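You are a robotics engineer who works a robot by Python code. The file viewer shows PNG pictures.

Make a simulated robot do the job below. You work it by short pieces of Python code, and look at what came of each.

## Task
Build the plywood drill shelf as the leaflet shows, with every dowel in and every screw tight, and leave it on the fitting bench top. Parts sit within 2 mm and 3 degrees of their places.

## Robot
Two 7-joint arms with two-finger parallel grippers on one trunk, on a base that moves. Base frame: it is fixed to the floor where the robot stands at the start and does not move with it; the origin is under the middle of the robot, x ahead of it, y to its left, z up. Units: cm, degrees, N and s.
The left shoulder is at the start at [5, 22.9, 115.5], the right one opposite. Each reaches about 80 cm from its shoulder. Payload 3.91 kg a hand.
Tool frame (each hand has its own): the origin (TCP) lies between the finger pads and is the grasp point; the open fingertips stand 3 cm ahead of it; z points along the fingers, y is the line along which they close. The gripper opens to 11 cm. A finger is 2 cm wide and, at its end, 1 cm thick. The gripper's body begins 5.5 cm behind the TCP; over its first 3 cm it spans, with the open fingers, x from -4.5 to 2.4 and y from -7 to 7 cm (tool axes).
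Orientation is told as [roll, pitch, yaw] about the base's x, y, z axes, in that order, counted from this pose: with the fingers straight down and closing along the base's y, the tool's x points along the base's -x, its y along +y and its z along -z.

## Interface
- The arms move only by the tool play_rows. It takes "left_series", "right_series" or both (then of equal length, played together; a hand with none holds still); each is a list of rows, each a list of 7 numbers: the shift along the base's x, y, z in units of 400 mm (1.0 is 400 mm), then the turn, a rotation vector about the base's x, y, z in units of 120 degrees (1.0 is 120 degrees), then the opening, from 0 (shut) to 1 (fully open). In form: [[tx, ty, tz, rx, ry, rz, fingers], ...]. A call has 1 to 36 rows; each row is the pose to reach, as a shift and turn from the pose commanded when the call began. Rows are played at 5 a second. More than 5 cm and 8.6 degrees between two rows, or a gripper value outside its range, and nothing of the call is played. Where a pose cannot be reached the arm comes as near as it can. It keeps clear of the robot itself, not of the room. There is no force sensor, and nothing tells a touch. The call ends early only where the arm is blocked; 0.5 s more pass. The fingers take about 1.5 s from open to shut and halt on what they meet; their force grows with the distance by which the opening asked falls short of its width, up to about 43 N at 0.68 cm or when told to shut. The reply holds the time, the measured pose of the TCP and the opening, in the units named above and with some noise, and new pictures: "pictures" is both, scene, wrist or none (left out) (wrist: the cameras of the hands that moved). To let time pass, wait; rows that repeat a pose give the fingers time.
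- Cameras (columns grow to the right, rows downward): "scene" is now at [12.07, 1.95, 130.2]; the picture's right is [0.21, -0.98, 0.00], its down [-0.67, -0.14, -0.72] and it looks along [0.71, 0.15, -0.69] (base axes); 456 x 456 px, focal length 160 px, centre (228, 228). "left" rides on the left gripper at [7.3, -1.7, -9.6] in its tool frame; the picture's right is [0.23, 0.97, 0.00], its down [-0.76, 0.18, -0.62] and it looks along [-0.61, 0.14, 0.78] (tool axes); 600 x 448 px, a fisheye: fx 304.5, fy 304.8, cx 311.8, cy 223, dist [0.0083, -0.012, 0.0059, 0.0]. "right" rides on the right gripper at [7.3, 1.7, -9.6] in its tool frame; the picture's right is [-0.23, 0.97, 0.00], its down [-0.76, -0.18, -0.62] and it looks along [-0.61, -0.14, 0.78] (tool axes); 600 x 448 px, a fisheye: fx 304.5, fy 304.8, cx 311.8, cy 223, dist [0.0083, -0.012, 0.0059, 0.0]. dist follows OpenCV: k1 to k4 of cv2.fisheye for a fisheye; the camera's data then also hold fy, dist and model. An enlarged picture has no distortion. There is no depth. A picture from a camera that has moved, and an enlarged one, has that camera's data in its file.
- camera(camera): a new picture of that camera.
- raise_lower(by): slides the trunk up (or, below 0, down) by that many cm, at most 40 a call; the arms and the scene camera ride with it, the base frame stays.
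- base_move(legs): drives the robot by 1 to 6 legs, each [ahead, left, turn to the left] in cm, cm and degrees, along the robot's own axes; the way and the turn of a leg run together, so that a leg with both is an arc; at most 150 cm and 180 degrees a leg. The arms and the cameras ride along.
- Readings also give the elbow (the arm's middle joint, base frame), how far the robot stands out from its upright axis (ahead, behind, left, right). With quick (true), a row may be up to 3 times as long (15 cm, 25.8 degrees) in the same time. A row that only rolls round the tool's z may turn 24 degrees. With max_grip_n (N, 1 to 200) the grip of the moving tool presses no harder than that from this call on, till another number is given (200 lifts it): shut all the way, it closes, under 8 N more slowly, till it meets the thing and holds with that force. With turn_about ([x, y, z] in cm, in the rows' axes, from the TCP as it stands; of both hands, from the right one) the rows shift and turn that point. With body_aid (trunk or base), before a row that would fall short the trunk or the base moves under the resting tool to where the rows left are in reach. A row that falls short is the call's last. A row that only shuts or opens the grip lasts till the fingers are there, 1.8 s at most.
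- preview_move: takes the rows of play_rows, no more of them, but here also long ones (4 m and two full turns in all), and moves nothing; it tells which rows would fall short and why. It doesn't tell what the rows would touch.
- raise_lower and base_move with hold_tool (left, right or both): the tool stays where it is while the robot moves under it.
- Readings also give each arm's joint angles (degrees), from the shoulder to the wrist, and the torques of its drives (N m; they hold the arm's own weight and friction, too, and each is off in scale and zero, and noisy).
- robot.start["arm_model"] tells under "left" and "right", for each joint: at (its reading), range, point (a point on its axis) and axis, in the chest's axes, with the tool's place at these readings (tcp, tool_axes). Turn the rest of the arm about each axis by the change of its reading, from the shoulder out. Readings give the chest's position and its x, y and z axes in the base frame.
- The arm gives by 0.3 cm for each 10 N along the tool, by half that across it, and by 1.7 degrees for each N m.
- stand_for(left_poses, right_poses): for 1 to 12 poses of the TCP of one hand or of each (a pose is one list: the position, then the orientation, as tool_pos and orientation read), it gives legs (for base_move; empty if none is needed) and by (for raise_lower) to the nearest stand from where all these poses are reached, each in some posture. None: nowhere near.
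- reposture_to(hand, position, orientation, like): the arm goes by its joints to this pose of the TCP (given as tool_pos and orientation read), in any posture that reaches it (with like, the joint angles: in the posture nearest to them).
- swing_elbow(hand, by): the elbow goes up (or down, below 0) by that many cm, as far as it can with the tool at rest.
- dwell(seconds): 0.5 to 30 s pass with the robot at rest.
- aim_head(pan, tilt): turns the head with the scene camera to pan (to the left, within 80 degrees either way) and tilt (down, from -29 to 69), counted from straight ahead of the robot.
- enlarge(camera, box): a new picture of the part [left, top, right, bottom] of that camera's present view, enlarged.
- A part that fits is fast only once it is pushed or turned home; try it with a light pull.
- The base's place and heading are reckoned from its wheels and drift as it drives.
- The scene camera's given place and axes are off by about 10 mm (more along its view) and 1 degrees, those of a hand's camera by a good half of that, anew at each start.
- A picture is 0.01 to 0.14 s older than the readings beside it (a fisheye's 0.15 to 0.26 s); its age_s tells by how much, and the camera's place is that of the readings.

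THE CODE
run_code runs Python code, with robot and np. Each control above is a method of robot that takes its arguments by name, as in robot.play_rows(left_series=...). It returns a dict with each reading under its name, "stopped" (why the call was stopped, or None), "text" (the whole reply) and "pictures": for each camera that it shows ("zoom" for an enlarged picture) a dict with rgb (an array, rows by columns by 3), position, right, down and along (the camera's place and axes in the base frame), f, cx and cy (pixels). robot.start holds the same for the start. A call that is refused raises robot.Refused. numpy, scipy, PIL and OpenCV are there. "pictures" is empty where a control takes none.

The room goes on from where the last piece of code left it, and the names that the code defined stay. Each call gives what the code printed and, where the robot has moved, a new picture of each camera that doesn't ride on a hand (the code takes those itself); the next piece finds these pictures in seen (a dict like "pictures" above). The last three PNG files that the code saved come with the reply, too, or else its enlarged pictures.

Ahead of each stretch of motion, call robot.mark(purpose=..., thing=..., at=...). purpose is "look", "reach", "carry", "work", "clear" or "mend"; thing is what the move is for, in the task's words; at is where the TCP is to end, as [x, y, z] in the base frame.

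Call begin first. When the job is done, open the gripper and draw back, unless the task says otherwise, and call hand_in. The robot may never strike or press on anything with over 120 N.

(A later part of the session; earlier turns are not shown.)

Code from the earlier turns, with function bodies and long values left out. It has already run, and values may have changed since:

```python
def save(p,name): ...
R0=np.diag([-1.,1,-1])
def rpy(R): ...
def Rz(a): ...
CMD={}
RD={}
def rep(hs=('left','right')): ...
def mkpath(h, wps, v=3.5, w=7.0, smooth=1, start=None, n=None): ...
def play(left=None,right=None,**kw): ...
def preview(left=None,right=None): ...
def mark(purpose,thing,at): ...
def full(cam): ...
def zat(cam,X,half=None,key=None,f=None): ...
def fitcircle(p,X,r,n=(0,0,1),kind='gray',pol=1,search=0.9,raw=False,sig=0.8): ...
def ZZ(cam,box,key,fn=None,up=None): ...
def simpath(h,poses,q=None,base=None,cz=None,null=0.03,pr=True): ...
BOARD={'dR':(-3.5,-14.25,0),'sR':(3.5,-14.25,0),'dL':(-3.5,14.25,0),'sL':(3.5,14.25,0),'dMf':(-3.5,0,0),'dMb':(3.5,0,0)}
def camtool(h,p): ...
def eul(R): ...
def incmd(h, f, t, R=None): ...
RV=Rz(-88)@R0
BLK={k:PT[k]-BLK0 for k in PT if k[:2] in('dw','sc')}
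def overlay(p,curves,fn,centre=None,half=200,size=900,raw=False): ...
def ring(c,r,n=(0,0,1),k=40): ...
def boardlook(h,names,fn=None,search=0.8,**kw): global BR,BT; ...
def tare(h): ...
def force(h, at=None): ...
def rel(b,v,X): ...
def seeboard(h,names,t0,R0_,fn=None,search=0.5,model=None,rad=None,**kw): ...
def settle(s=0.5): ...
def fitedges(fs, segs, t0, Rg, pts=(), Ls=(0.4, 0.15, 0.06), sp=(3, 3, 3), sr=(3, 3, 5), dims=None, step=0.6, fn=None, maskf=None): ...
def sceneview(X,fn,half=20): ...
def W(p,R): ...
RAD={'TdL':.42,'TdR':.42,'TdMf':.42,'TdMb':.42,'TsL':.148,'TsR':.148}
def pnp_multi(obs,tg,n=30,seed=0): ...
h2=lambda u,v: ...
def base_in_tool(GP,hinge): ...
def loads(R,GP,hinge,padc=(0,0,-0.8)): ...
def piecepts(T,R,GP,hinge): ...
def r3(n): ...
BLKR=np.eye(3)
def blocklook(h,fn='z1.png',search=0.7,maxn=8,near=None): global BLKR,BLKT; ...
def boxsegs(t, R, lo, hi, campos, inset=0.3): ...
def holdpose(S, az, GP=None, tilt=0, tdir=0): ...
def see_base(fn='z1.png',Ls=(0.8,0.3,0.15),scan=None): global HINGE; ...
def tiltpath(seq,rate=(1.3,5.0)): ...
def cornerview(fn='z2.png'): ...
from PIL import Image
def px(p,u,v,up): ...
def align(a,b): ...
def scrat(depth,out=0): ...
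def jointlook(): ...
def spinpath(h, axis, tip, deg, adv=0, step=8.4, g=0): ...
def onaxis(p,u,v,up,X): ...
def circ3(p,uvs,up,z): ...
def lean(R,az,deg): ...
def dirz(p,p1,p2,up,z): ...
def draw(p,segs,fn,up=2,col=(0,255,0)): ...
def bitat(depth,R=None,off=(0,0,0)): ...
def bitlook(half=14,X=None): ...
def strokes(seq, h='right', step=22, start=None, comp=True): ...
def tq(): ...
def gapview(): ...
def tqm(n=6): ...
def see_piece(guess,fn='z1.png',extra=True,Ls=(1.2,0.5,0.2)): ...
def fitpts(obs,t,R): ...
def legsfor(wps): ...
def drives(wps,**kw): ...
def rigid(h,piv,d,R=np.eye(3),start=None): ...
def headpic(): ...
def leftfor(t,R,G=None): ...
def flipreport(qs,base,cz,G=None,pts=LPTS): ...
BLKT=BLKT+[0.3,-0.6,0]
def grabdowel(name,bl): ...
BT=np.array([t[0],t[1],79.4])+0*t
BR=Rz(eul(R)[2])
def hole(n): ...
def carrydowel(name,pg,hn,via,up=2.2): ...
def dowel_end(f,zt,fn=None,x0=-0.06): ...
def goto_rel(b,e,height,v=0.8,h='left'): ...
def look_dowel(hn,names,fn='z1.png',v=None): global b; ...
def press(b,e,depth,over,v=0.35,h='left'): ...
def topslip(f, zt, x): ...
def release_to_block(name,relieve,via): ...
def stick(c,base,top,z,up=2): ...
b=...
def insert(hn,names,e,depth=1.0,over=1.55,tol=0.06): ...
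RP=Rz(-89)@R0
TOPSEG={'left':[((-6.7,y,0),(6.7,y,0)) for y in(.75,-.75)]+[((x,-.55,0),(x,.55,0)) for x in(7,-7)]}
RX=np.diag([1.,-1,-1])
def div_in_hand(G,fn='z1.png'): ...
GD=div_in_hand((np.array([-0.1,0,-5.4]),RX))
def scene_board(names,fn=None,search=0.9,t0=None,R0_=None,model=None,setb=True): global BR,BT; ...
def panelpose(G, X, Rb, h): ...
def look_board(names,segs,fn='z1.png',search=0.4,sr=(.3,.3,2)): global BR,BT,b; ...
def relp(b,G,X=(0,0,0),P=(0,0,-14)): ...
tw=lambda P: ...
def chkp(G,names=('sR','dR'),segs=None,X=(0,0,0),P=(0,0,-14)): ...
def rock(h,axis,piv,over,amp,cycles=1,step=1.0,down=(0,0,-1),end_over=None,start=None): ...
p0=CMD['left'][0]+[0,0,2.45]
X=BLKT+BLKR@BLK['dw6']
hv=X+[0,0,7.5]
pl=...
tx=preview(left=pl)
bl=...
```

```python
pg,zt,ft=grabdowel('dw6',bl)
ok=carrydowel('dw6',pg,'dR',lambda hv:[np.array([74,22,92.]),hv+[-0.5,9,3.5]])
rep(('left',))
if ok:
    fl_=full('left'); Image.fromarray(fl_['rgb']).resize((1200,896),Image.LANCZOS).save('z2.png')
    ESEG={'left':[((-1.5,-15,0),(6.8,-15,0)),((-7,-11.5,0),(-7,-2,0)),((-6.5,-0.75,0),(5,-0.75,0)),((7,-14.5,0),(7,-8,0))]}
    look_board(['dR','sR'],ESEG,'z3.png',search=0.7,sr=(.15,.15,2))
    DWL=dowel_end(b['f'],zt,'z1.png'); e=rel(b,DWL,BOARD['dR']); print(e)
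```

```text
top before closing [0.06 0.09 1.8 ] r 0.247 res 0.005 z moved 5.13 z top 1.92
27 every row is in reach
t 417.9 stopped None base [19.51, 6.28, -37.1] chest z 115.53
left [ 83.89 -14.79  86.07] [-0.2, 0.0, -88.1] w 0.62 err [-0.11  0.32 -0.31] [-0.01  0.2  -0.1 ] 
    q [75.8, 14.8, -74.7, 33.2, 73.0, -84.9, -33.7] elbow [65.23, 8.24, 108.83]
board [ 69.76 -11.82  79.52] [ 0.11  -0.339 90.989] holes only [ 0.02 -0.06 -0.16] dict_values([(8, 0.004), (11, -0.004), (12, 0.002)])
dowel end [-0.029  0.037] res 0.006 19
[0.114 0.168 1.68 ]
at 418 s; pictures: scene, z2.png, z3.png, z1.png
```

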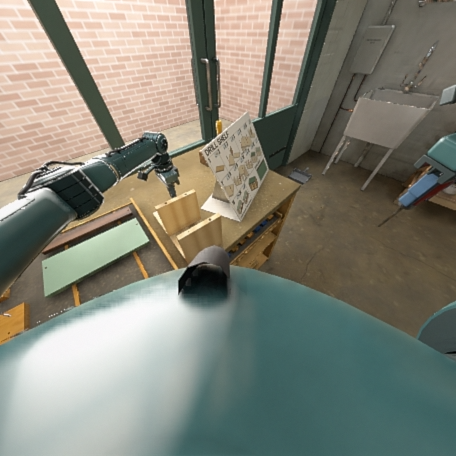

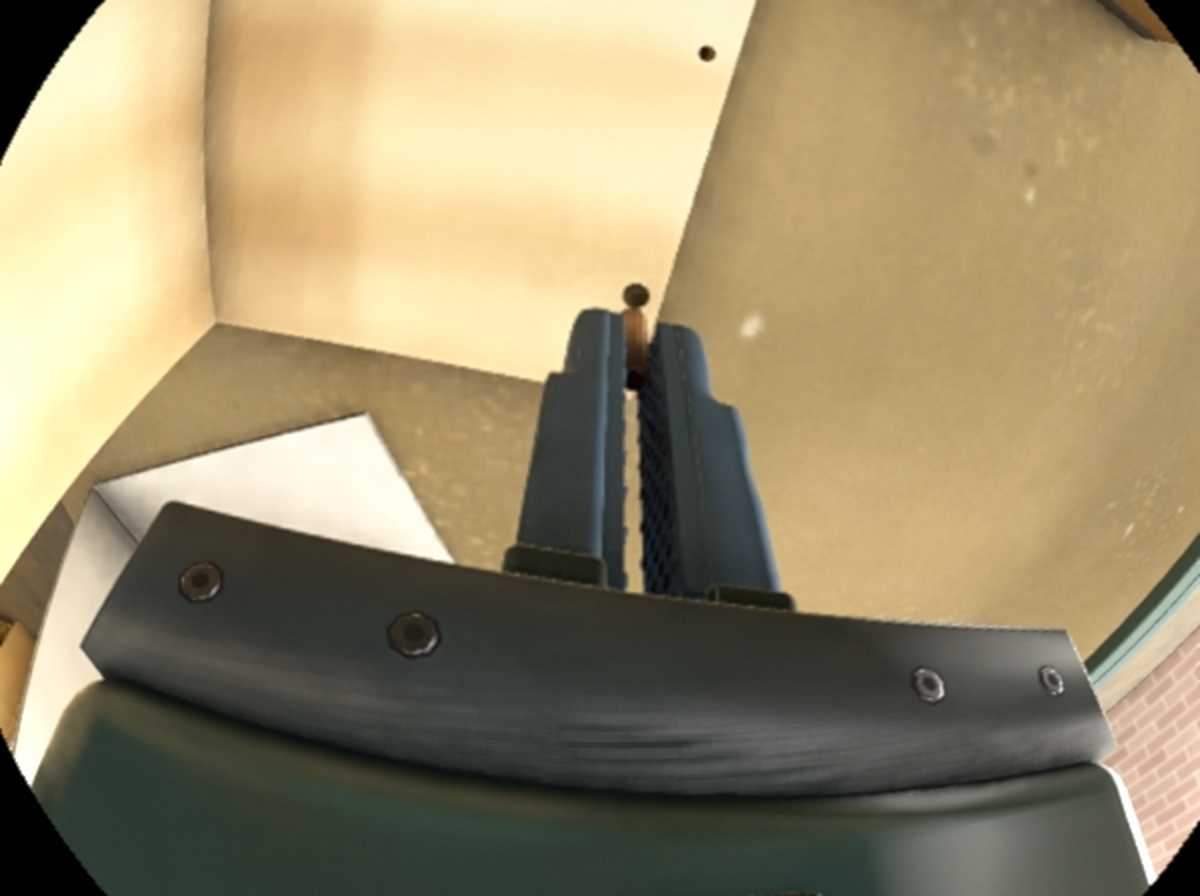

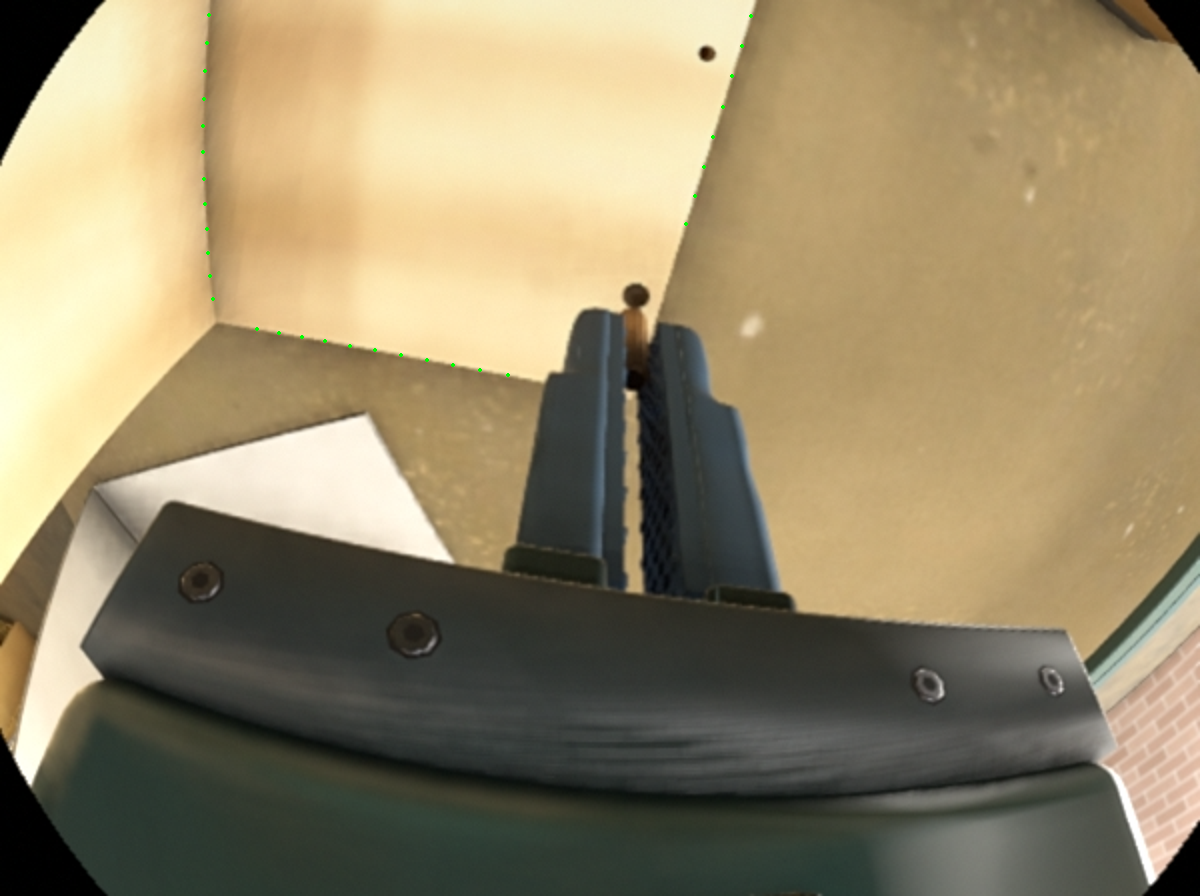

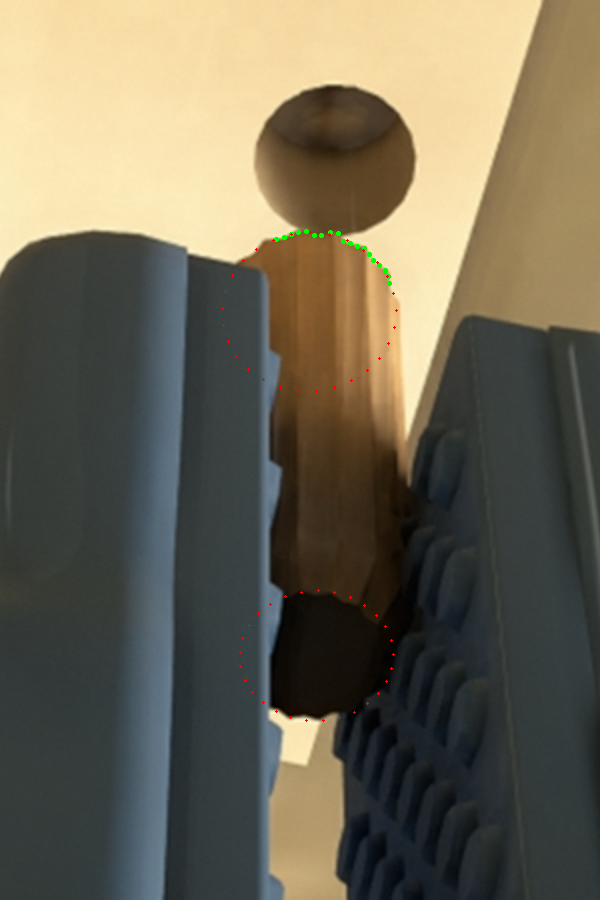

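```python
SEGS=[None]
def look_dowel(hn,names,fn='z1.png',v=None):
    global b
    if SEGS[0] is None: b=boardlook('left',list(names),None,search=0.25,prior_tilt=0.06,rad=RAD)
    else: look_board(names,SEGS[0],None,search=0.35,sr=(.15,.15,1))
    e=rel(b,DWL if v is None else v,BOARD[hn]); X=b['t']+b['R']@np.array(BOARD[hn])
    print('end in hole frame',e.round(3),'F',(b['R'].T@force('left',at=DWL)).round(1),'w',RD['left_width'])
    p=zat('left',X,f=b['f']); overlay(p,[(ring(X,.4),'red')],fn,half=170); return e
SEGS[0]=ESEG
e=insert('dR',['sR'],e,over=1.6)
```

```text
board [ 69.61 -11.86  79.58] [ 0.342 -0.559 90.848] holes only [ 0.01 -0.02 -0.08] dict_values([(7, -0.005), (11, -0.002), (12, 0.002)])
end in hole frame [ 0.003 -0.017  0.315] F [0. 0. 0.] w 0.62
board [ 69.76 -11.73  79.57] [ 0.326 -0.527 90.804] holes only [-0.   -0.05  0.03] dict_values([(7, -0.006), (11, -0.002), (12, 0.001)])
end in hole frame [-0.152 -0.084 -1.473] F [ -4.8  -4.5 -21.2] w 0.62
slip 0.15 depth 1.33
t 422.3 stopped None base [19.51, 6.28, -37.1] chest z 115.34
left [ 84.07 -15.14  82.96] [-0.1, 0.0, -88.1] w 0.62 err [-0.07  0.05  0.88] [-0.   0.1 -0.1] 
    q [74.3, 8.4, -74.0, 20.0, 72.0, -80.2, -40.1] elbow [63.33, 5.47, 107.78]
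at 422 s; pictures: scene, z1.png
```

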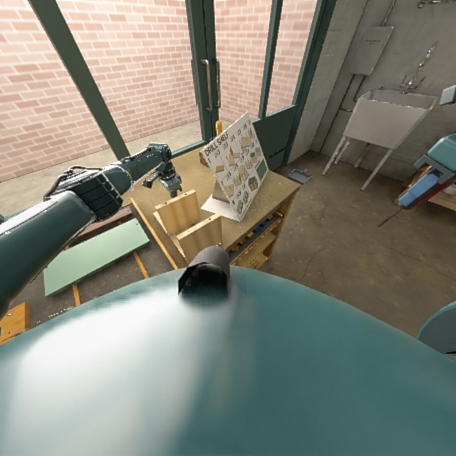

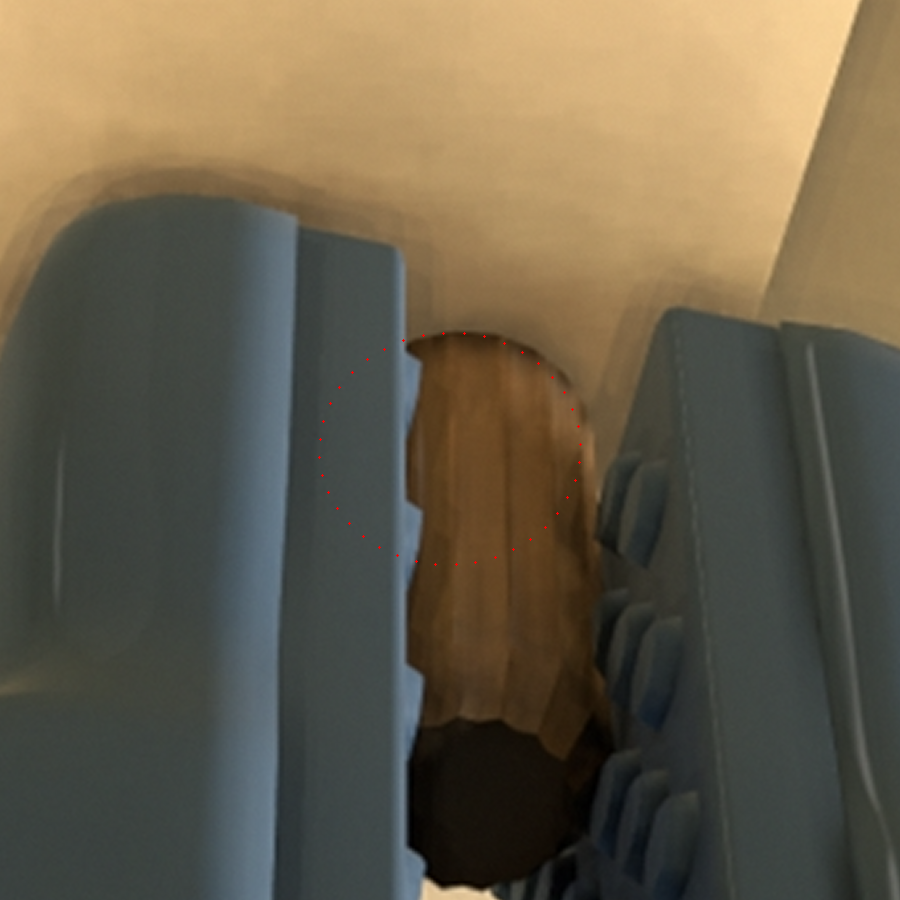

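```python
p0=CMD['left'][0]; c3=np.array([90.95,47.0,92.9]); hv=c3+[0,2.3,7]
pl=mkpath('left',[(p0+[0,0,0.9],None,0,0.6),(None,None,0.17),(None,None,0.18),(p0+[0,0,4.2],RV,0.2,1.8),(p0+[0,9,10],RV,0.25),(hv+[-2,-14,1.5],RP,0.3),(hv,RP,0.3,2.5)],v=4.5,smooth=1)
tx=preview(left=pl); print(len(pl),tx)
for dy in (3.5,2.5,1.5): print(dy,preview(left=pl+mkpath('left',[(c3+[0,dy,-5.4],RP)],start=pl[-1],n=3))[:300])
if 'every row' in tx:
    mark('reach','second side panel',c3+[0,2.5,-5.4]); play(left=pl); settle(); rep(('left',))
    SIDE={'Tf':(3.5,0,0),'Tb':(-3.5,0,0)}
    t,R,e,fits,f=seeboard('left',['Tf'],c3,Rz(91),'z2.png',search=0.9,model=SIDE,rad={'Tf':.42,'Tb':.148},prior_tilt=0.3,prior_z=0.1); print(t,eul(R))
    t,R,i=fitedges([f],TOPSEG,t,R,pts=[(x['p'],x['uv'],SIDE[x['name']],0.003+x['res']) for x in fits],Ls=(0.25,0.12,0.06),sr=(.3,.3,2),step=0.5,fn='z1.png'); print(t,eul(R),i['inl'],i['per'])
    T,Rt=camtool('left',f); print('in tool',Rt.T@(t-T))
```

```text
24 every row is in reach
3.5 every row is in reach
2.5 every row is in reach
1.5 every row is in reach
t 428.0 stopped None base [19.51, 6.28, -37.1] chest z 115.5
left [90.92 49.37 99.6 ] [-0.1, 0.0, -89.1] w 3.32 err [-0.03  0.07 -0.3 ] [-0.   0.1 -0.1] 
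    q [82.8, 76.7, -62.0, 26.0, 70.3, -97.5, -104.5] elbow [62.76, 39.82, 115.0]
[90.976 47.089 92.9  ] [ 0.     0.    90.982]
[90.994 47.049 92.817] [ 0.077  0.539 91.027] 1.0 {('left', 0): (26, -0.002), ('left', 1): (26, 0.001), ('left', 2): (3, -0.003), ('left', 3): (3, 0.002)}
in tool [-2.347 -0.103  6.743]
at 428 s; pictures: scene, z2.png, z1.png
```

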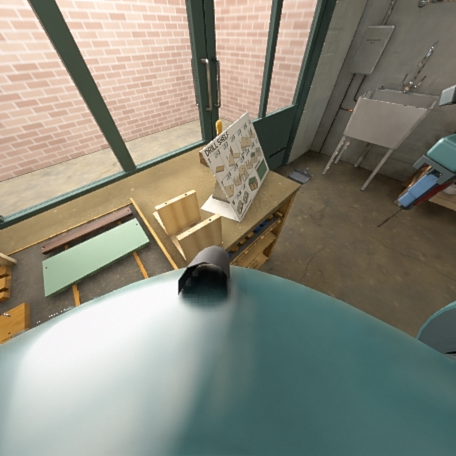

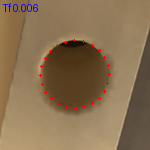

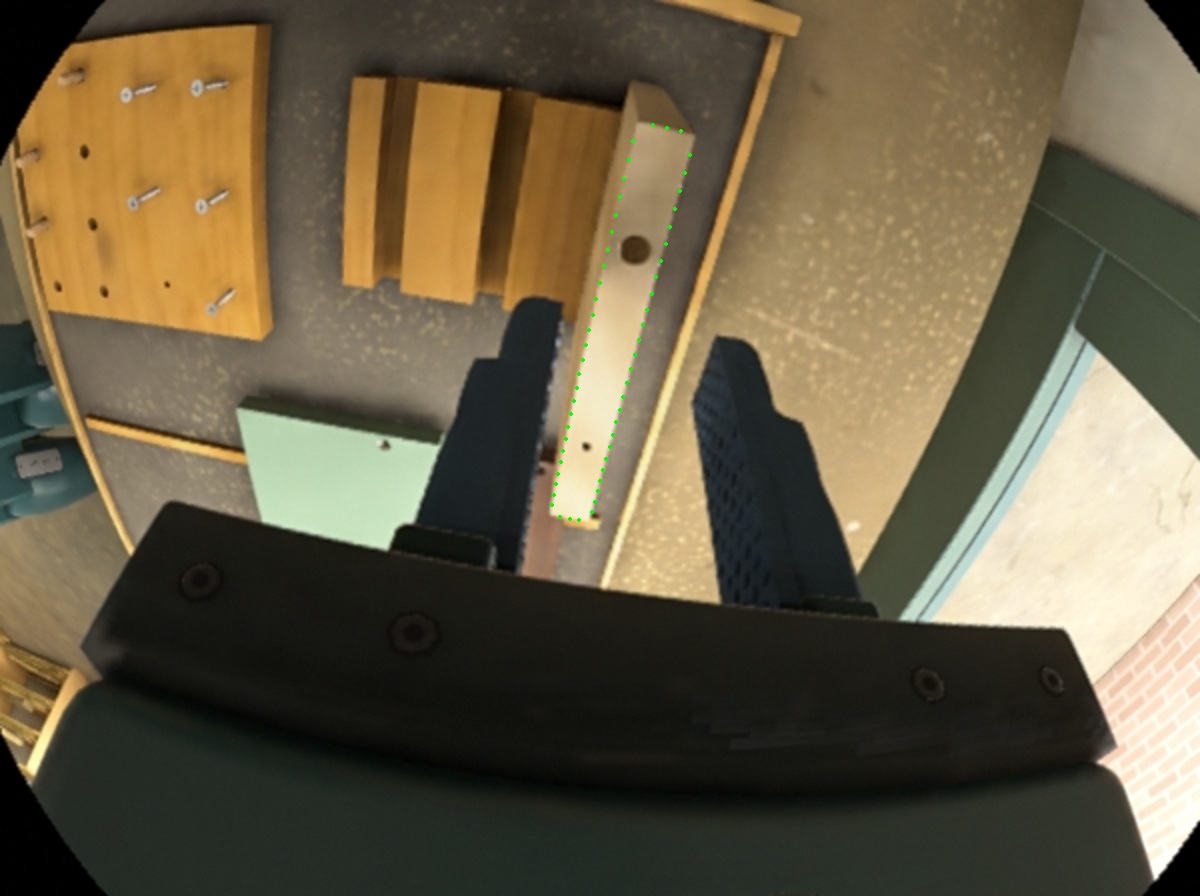

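```python
tc,Rc=incmd('left',f,t,R); Rg=Rz(eul(Rc)[2]-180)@R0; pg=tc+Rc@[3.1,0,0]*[1,1,0]+[0,0,-5.45]; tare('left')
play(left=mkpath('left',[(pg+[0,0,8.5],Rg,0.28,1.6),(pg+[0,0,1.0],Rg,0.25,2.6),(pg,Rg,0.24,0.6)])); settle(); rep(('left',)); print(force('left'))
fl_=full('left'); T,Rt=camtool('left',fl_); print(Rt.T@(t-T))
SSEG={'left':[((5.7,y,0),(6.8,y,0)) for y in(.75,-.75)]+[((7,.75,-.3),(7,.75,-11)),((7,-.75,-.3),(7,-.75,-13.7)),((7,-.6,-14),(7,.6,-14)),((7,-.6,0),(7,.6,0))]}
def side_in_hand(G,fn='z1.png',Ls=(0.2,0.08,0.04),segs=None,sp=(.3,.3,.15)):
    f=full('left'); T,Rt=camtool('left',f); t,R,i=fitedges([f],segs or SSEG,T+Rt@G[0],Rt@G[1],Ls=Ls,sp=sp,sr=(1,1,1),step=0.3,fn=fn)
    tp,Rp=Rt.T@(t-T),Rt.T@R; print('in hand',tp.round(3),eul(Rp@RX),'bottom hole',(tp+Rp@[3.5,0,-14]).round(3),'inl %.2f'%i['inl'],list(i['per'].values()),i['sd'].round(2)); return tp,Rp
GS=side_in_hand((Rt.T@(t-T),RX))
```

```text
t 430.5 stopped None base [19.51, 6.28, -37.1] chest z 115.5
left [90.68 50.22 87.55] [0.1, 0.1, -88.8] w 2.68 err [-0.14  0.17 -0.16] [ 0.1  -0.1  -0.06] 
    q [61.2, 70.9, -58.7, 15.2, 83.9, -82.2, -109.6] elbow [63.57, 37.79, 111.09]
[-1.665  2.721  4.791]
[-2.944  0.315 -5.233]
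in hand [-3.202  0.224 -5.126] [0.694 0.529 0.93 ] bottom hole [0.429 0.114 8.84 ] inl 0.99 [(3, -0.006), (1, -0.038), (35, -0.001), (44, 0.0), (3, -0.004), (3, 0.0)] [0.06 0.02 0.05 0.08 0.07 0.4 ]
at 430 s; pictures: scene, z1.png
```

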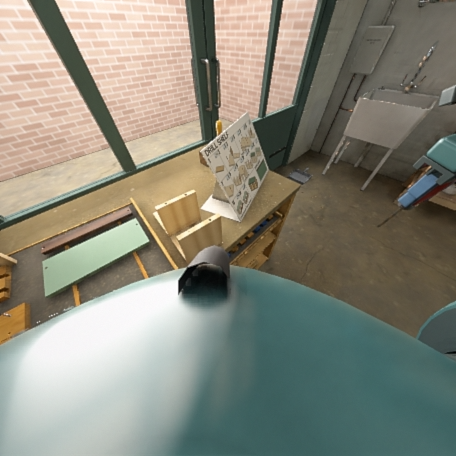

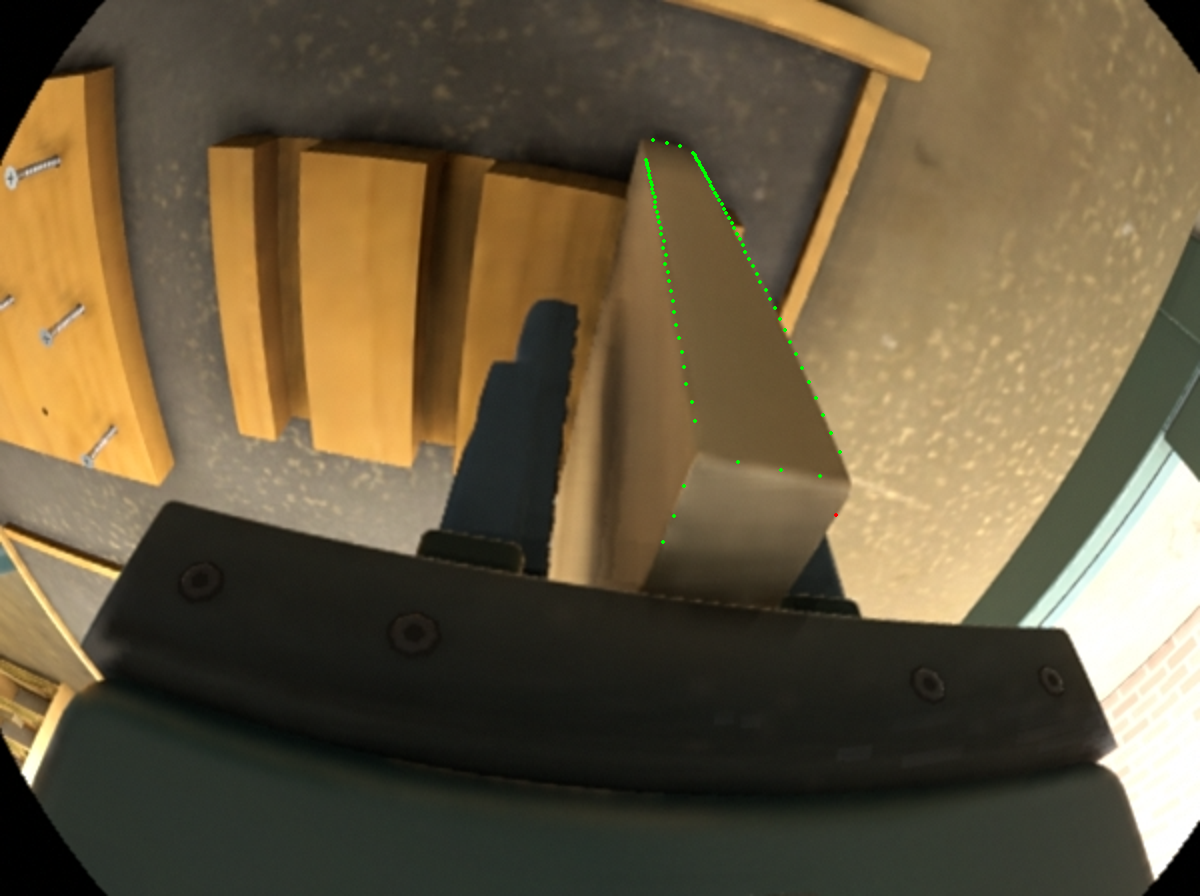

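```python
pg2=pg+Rg@[0,0.22,0.28]
pl=[[pg2,Rg,0.22],[pg2,Rg,0.2],[pg2,Rg,0.1],[pg2,Rg,0],[pg2,Rg,0],[pg2,Rg,0]]
GS=(np.array([-3.1,0.04,-5.35]),RX); HB=(3.5,0,-14)
def sidepose(G,h,Rb=None,X=None):
    Rb=BR if Rb is None else Rb; Rt=Rb@Rz(180)@G[1].T; return (hole('dR') if X is None else X)+[0,0,h]-Rt@(G[0]+G[1]@np.array(HB)),Rt
BT[2]=79.45; hv,Rh=sidepose(GS,3.6); print(hv,rpy(Rh))
pl+=mkpath('left',[(pg2+[0,0,3.5],Rg,0,1.2),(pg2+[0,0,6.5],Rg,0,2.0),(np.array([86,32,96.]),Rz(-60)@Rg,0),(np.array([83,14,96.]),Rz(-135)@Rg,0),(hv+[-0.5,10,3],Rh,0),(hv,Rh,0,2.0)],v=4,w=8,start=pl[-1],smooth=2)
tx=preview(left=pl); print(len(pl),tx); _=simpath('left',pl[8::5])
if 'every row' in tx:
    mark('carry','second side panel',hv-[0,0,3.6]); play(left=pl[:13]); play(left=pl[13:]); settle(); rep(('left',))
    GS=side_in_hand(GS)
```

```text
[ 84.089 -14.627  91.7  ] [ 0.     0.    90.804]
41 left hand would fall short: row 26, 27, 28, 29, 30, 31, 32, 33, 34, 35, 36 (row 26: joint 7 at its end (1 is at the shoulder); short by 0.6 cm and 2.0 degrees; another posture of the arm reaches the last pose; with body_aid the robot looks for a place from which the rows are in reach)
left [91.  50.1 89.8] [  70.   67.  -56.    8.   73.  -85. -113.] e 0.05 0.1 elbow [ 65.  36. 112.]
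left [89.4 44.2 94.6] [  54.   84.  -52.   50.   86.  -90. -106.] e 0.00 0.0 elbow [ 59.  43. 114.]
left [86.2 32.6 95.9] [  52.   87.  -51.   77.   88.  -91. -120.] e 0.00 0.0 elbow [ 58.  44. 115.]
left [84.5 23.  96. ] [  57.   79.  -52.   86.   84.  -95. -144.] e 0.00 0.0 elbow [ 61.  42. 113.]
left [83.1 13.2 95.9] [  67.   68.  -61.   88.   81.  -97. -170.] e 0.00 0.0 elbow [ 64.  36. 111.]
left [83.5 -2.5 94.8] [  87.   44.  -89.   71.   88.  -89. -172.] e 0.02 28.3 elbow [ 68.  23. 115.]
left [ 84.  -12.8  92.3] [  86.   23.  -91.   44.   89.  -86. -172.] e 0.04 38.3 elbow [ 67.  12. 113.]
at 430 s; pictures: scene
```

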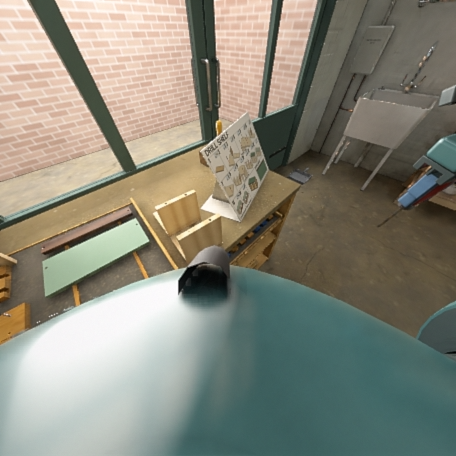

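```python
pl=pl[:6]+mkpath('left',[(pg2+[0,0,3.5],Rg,0,1.2),(pg2+[0,0,6.5],Rg,0,2.0),(np.array([86,32,96.]),Rz(60)@Rg,0),(np.array([83,14,96.]),Rz(135)@Rg,0),(hv+[-0.5,10,3],Rh,0),(hv,Rh,0,2.0)],v=4,w=8,start=pl[5],smooth=2)
tx=preview(left=pl); print(len(pl),tx)
if 'every row' in tx:
    mark('carry','second side panel',hv-[0,0,3.6]); play(left=pl[:6]); play(left=pl[6:]); settle(); rep(('left',))
    GS=side_in_hand(GS)
```

```text
41 every row is in reach
t 440.1 stopped None base [19.51, 6.28, -37.1] chest z 115.47
left [ 84.2  -14.6   91.19] [0.1, 0.4, 90.8] w 1.45 err [ 0.11  0.03 -0.51] [-0.4   0.09 -0.  ] 
    q [74.9, 15.9, -58.0, 39.2, 59.5, -94.9, 145.6] elbow [65.38, 9.08, 108.71]
in hand [-3.038 -0.703 -5.319] [0.132 0.163 6.697] bottom hole [ 0.481 -0.322  8.671] inl 0.96 [(2, -0.018), (2, -0.024), (35, -0.0), (44, 0.001), (3, -0.01), (4, -0.008)] [0.08 0.03 0.05 0.08 0.07 0.53]
at 440 s; pictures: scene, z1.png
```

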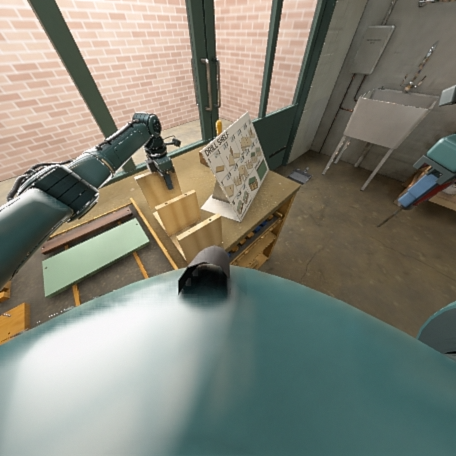

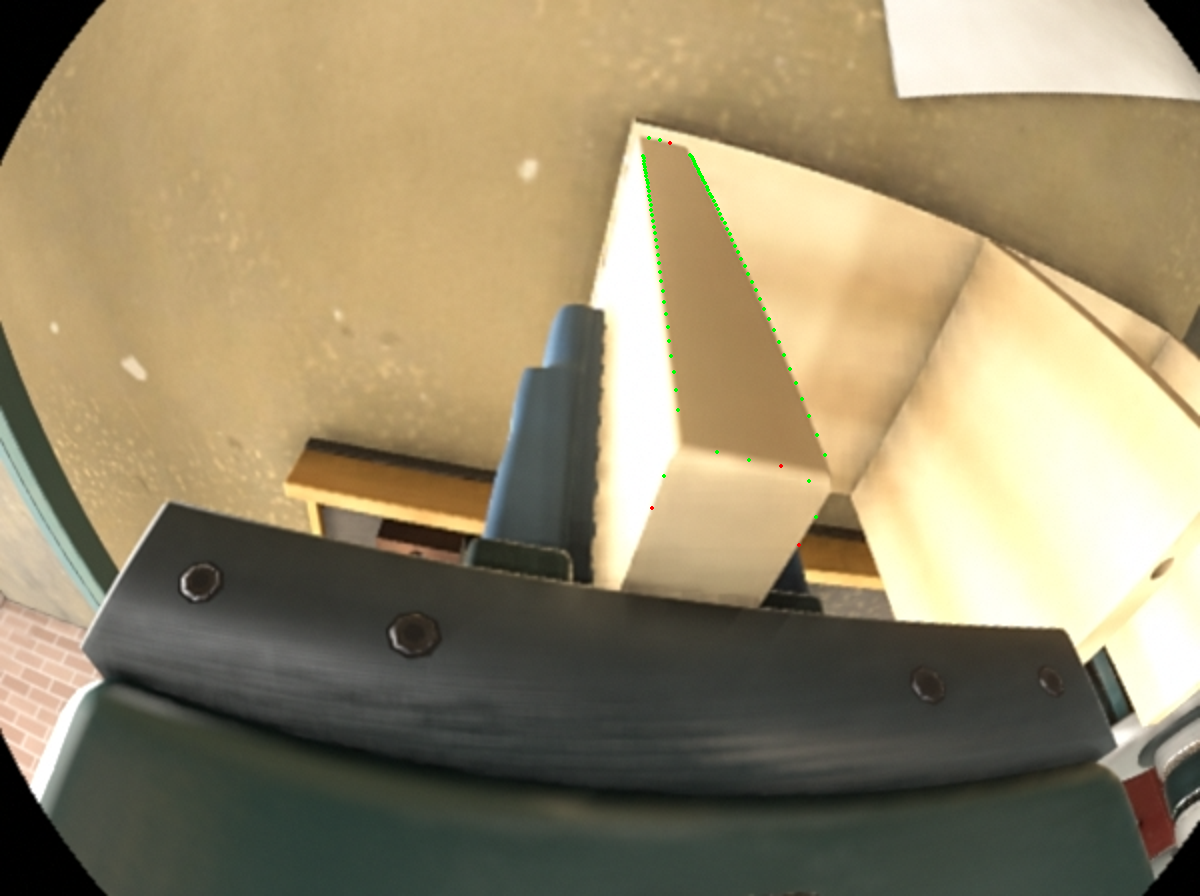

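```python
import inspect
f=full('left'); save(f,'z1.png') if False else None
from PIL import Image
Image.fromarray(f['rgb']).save('z1.png')
sceneview(np.array([78,-12,86]),'z2.png',half=40)
print(f.keys())
```

```text
dict_keys(['position', 'right', 'down', 'along', 'f', 'cx', 'cy', 'fy', 'dist', 'model', 'age_s', 'rgb', 'cam', 't', 'stand'])
at 440 s; pictures: z1.png, z2.png
```

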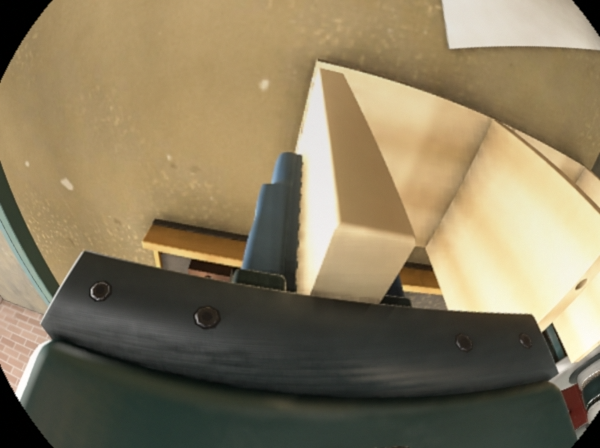

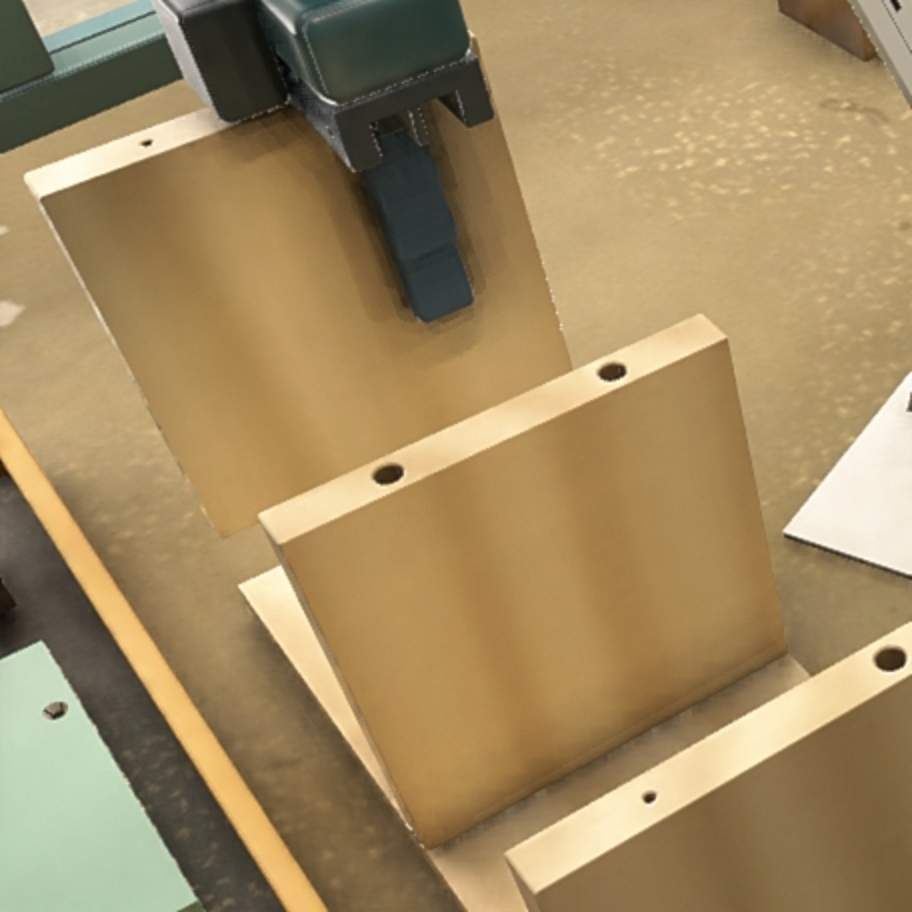

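```python
def side_in_hand(G,fn='z1.png',Ls=(0.2,0.08,0.04),segs=None,sp=(.3,.3,.15),sr=(1,1,0.03)):
    f=full('left'); T,Rt=camtool('left',f); t,R,i=fitedges([f],segs or SSEG,T+Rt@G[0],Rt@G[1],Ls=Ls,sp=sp,sr=sr,step=0.3,fn=fn)
    tp,Rp=Rt.T@(t-T),Rt.T@R; print('in hand',tp.round(3),eul(Rp@RX),'bottom hole',(tp+Rp@[3.5,0,-14]).round(3),'inl %.2f'%i['inl'],list(i['per'].values()),i['sd'].round(2)); return tp,Rp
GS=side_in_hand((np.array([-3.05,0.05,-5.35]),RX))
f=full('left'); T,Rt=camtool('left',f)
tp,Rp=T+Rt@GS[0],Rt@GS[1]
sg=[(tp+Rp@np.array(a,float),tp+Rp@np.array(b_,float)) for a,b_ in SSEG['left']]
BS2=[((-7,-14.8,0),(-7,-1,0)),((-6.8,-0.75,0),(6.5,-0.75,0)),((-7,-0.75,0.3),(-7,-0.75,13.7)),((-7,-15,0),(-2,-15,0)),((-7,0.75,0.3),(-7,0.75,13.7)),((7,-0.75,0.3),(7,-0.75,13)),((7,-0.75,0),(7,-5,0))]
sg+=[(BT+BR@np.array(a,float),BT+BR@np.array(b_,float)) for a,b_ in BS2]
draw(f,sg,'z2.png')
ZZ('left',[280,30,380,130],'t','z3.png',2)
```

```text
in hand [-3.338  0.252 -4.906] [0.063 0.12  0.   ] bottom hole [0.191 0.237 9.086] inl 1.00 [(35, -0.0), (44, 0.0), (4, 0.002)] [0.01 0.01 0.03 0.11 0.08 0.03]
at 440 s; pictures: z1.png, z2.png, z3.png
```

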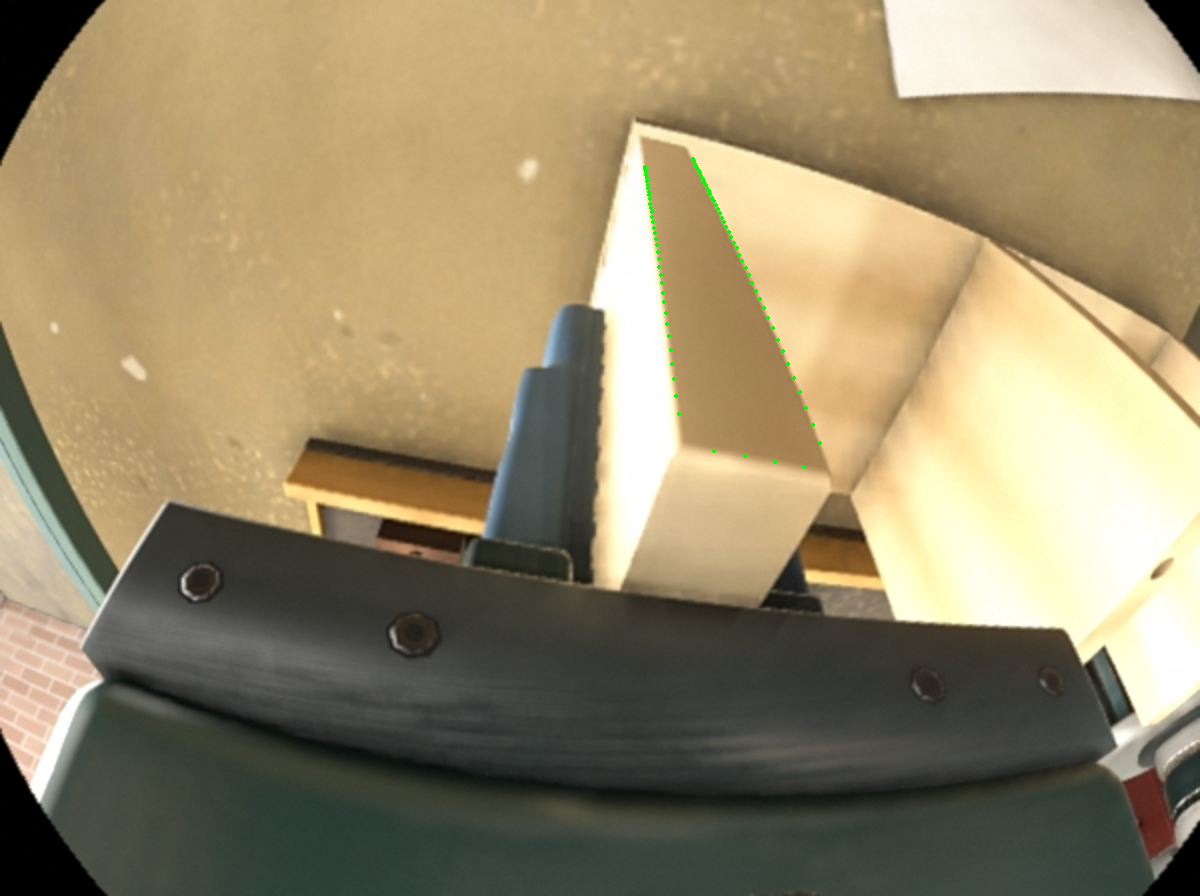

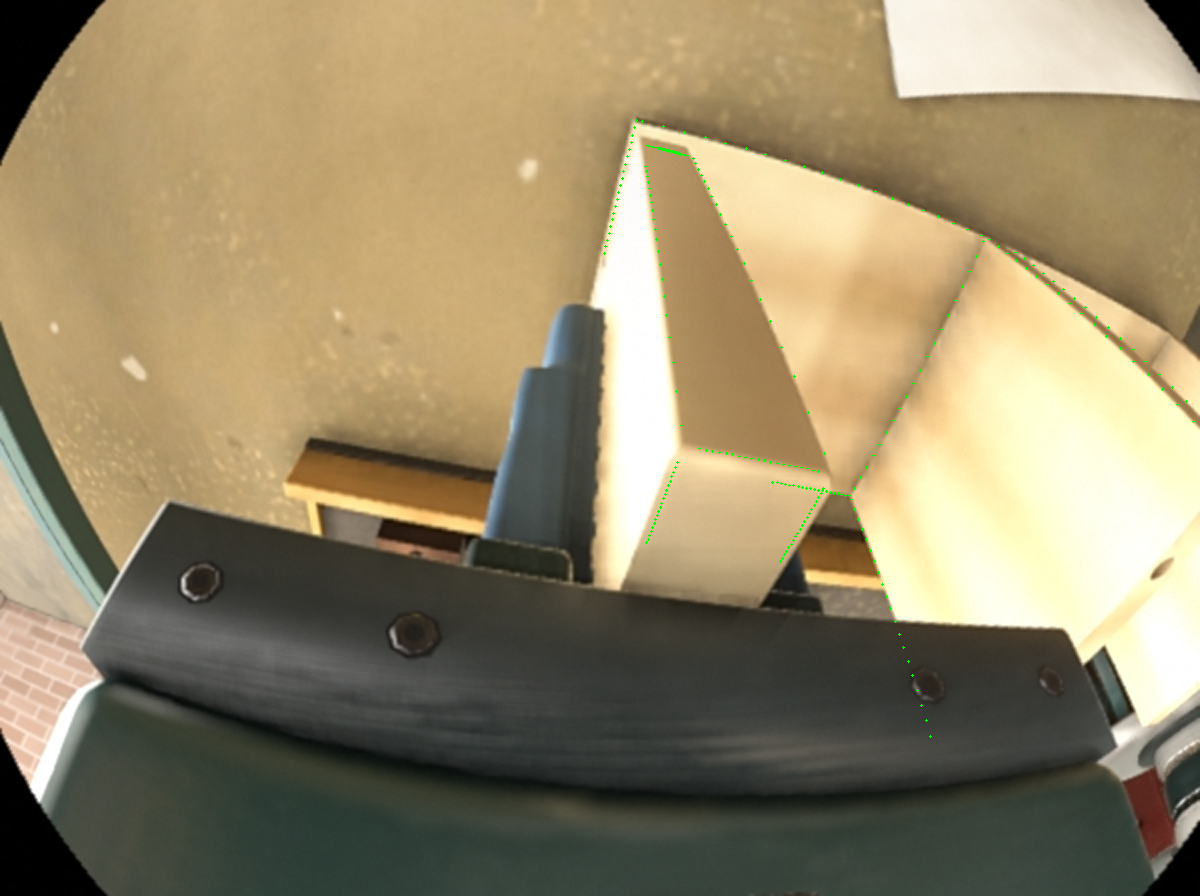

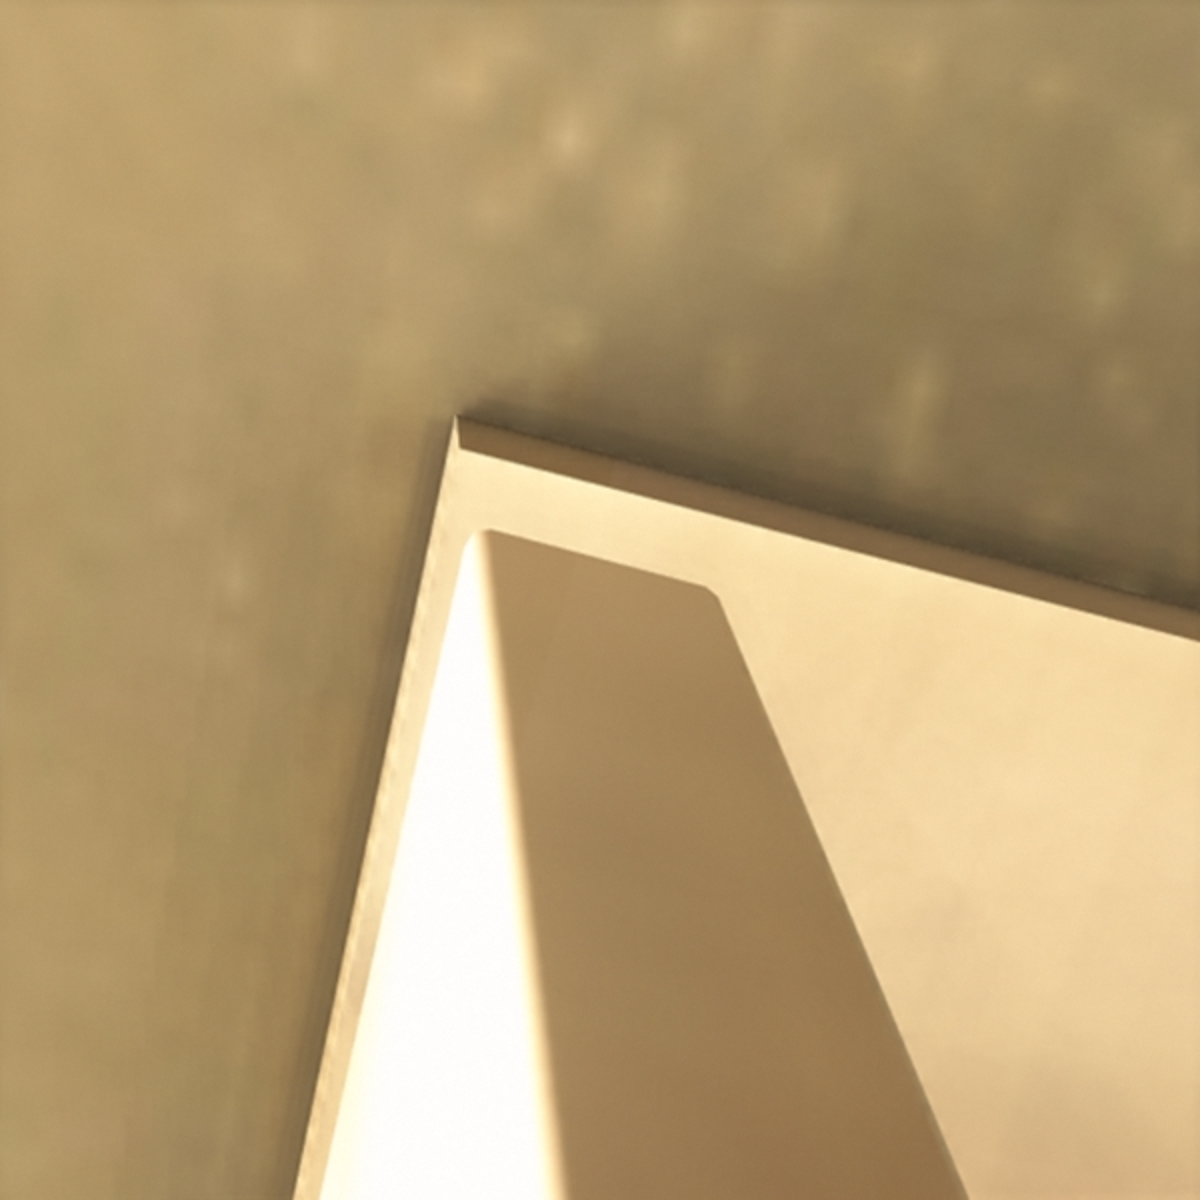

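```python
SS2={'left':[((7-0.02,-0.55,-14+0.02),(7-0.02,0.55,-14+0.02)),((6.5,0.75-0.03,-14+0.03),(1.0,0.75-0.03,-14+0.03)),((7-0.03,-0.75+0.03,-0.5),(7-0.03,-0.75+0.03,-13.6)),((7-0.04,0.75-0.04,-0.5),(7-0.04,0.75-0.04,-13.6))]}
GS=side_in_hand((np.array([-3.05,0.05,-5.35]),RX),segs=SS2,Ls=(0.15,0.08,0.04),sp=(.3,.05,.02))
BS3={'left':[((-7,-14.8,0),(-7,-1,0)),((-7,-14.8,-1.5),(-7,-1,-1.5)),((-6.7,-15,-1.5),(-1,-15,-1.5)),((-6.5,-0.75,0),(6.5,-0.75,0)),((-7,-0.75,1),(-7,-0.75,13)),((7,-0.75,0.5),(7,-0.75,6)),((7,-1,0),(7,-2.2,0))]}
def edgeboard(segs,fn='z2.png',Ls=(0.2,0.1,0.05),sr=(.2,.2,2),names=()):
    global BT,BR,b
    f=full('left'); pts=[]
    for n in names:
        X=hole(n); ft=fitcircle(zat('left',X,f=f),X,RAD.get(n,0.42),n=BR[:,2],search=0.4); print(n,ft['res'],ft['r'])
        if ft['res']<0.01: pts.append((ft['p'],ft['uv'],BOARD[n],0.01+ft['res']))
    t,R,i=fitedges([f],segs,BT,BR,pts=pts,Ls=Ls,sr=sr,step=0.5,fn=fn); T,Rt=camtool('left',f)
    print('board',t.round(2),eul(R),'inl %.2f'%i['inl'],list(i['per'].values()),i['sd'].round(2)); BT,BR=t,Rz(eul(R)[2]); b=dict(t=t,R=R,T=T,Rt=Rt,f=f); return b
edgeboard(BS3,names=['TdMf'])
e,Rr=relp(b,GS,BOARD['dR'],HB); print('hole rel dowel',e.round(3),eul(Rr@Rz(180)))
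ZZ('left',[280,30,380,130],'t')
p=full('left')
```

```text
in hand [-3.138  0.01  -4.705] [0.154 0.223 1.124] bottom hole [0.416 0.042 9.281] inl 0.95 [(3, 0.004), (15, -0.013), (43, 0.0), (43, -0.001)] [0.02 0.02 0.09 0.1  0.07 0.1 ]
TdMf 0.009834395501810955 0.4136293782303091
board [ 69.71 -11.7   79.58] [-0.351 -0.036 91.118] inl 0.80 [(27, 0.025), (27, -0.018), (11, -0.005), (25, 0.001), (21, -0.011), (10, 0.011), (3, 0.038)] [0.   0.01 0.01 0.04 0.15 0.04]
hole rel dowel [-0.015 -0.035  2.359] [ 0.122  0.563 -1.526]
at 440 s; pictures: z1.png, z2.png
```

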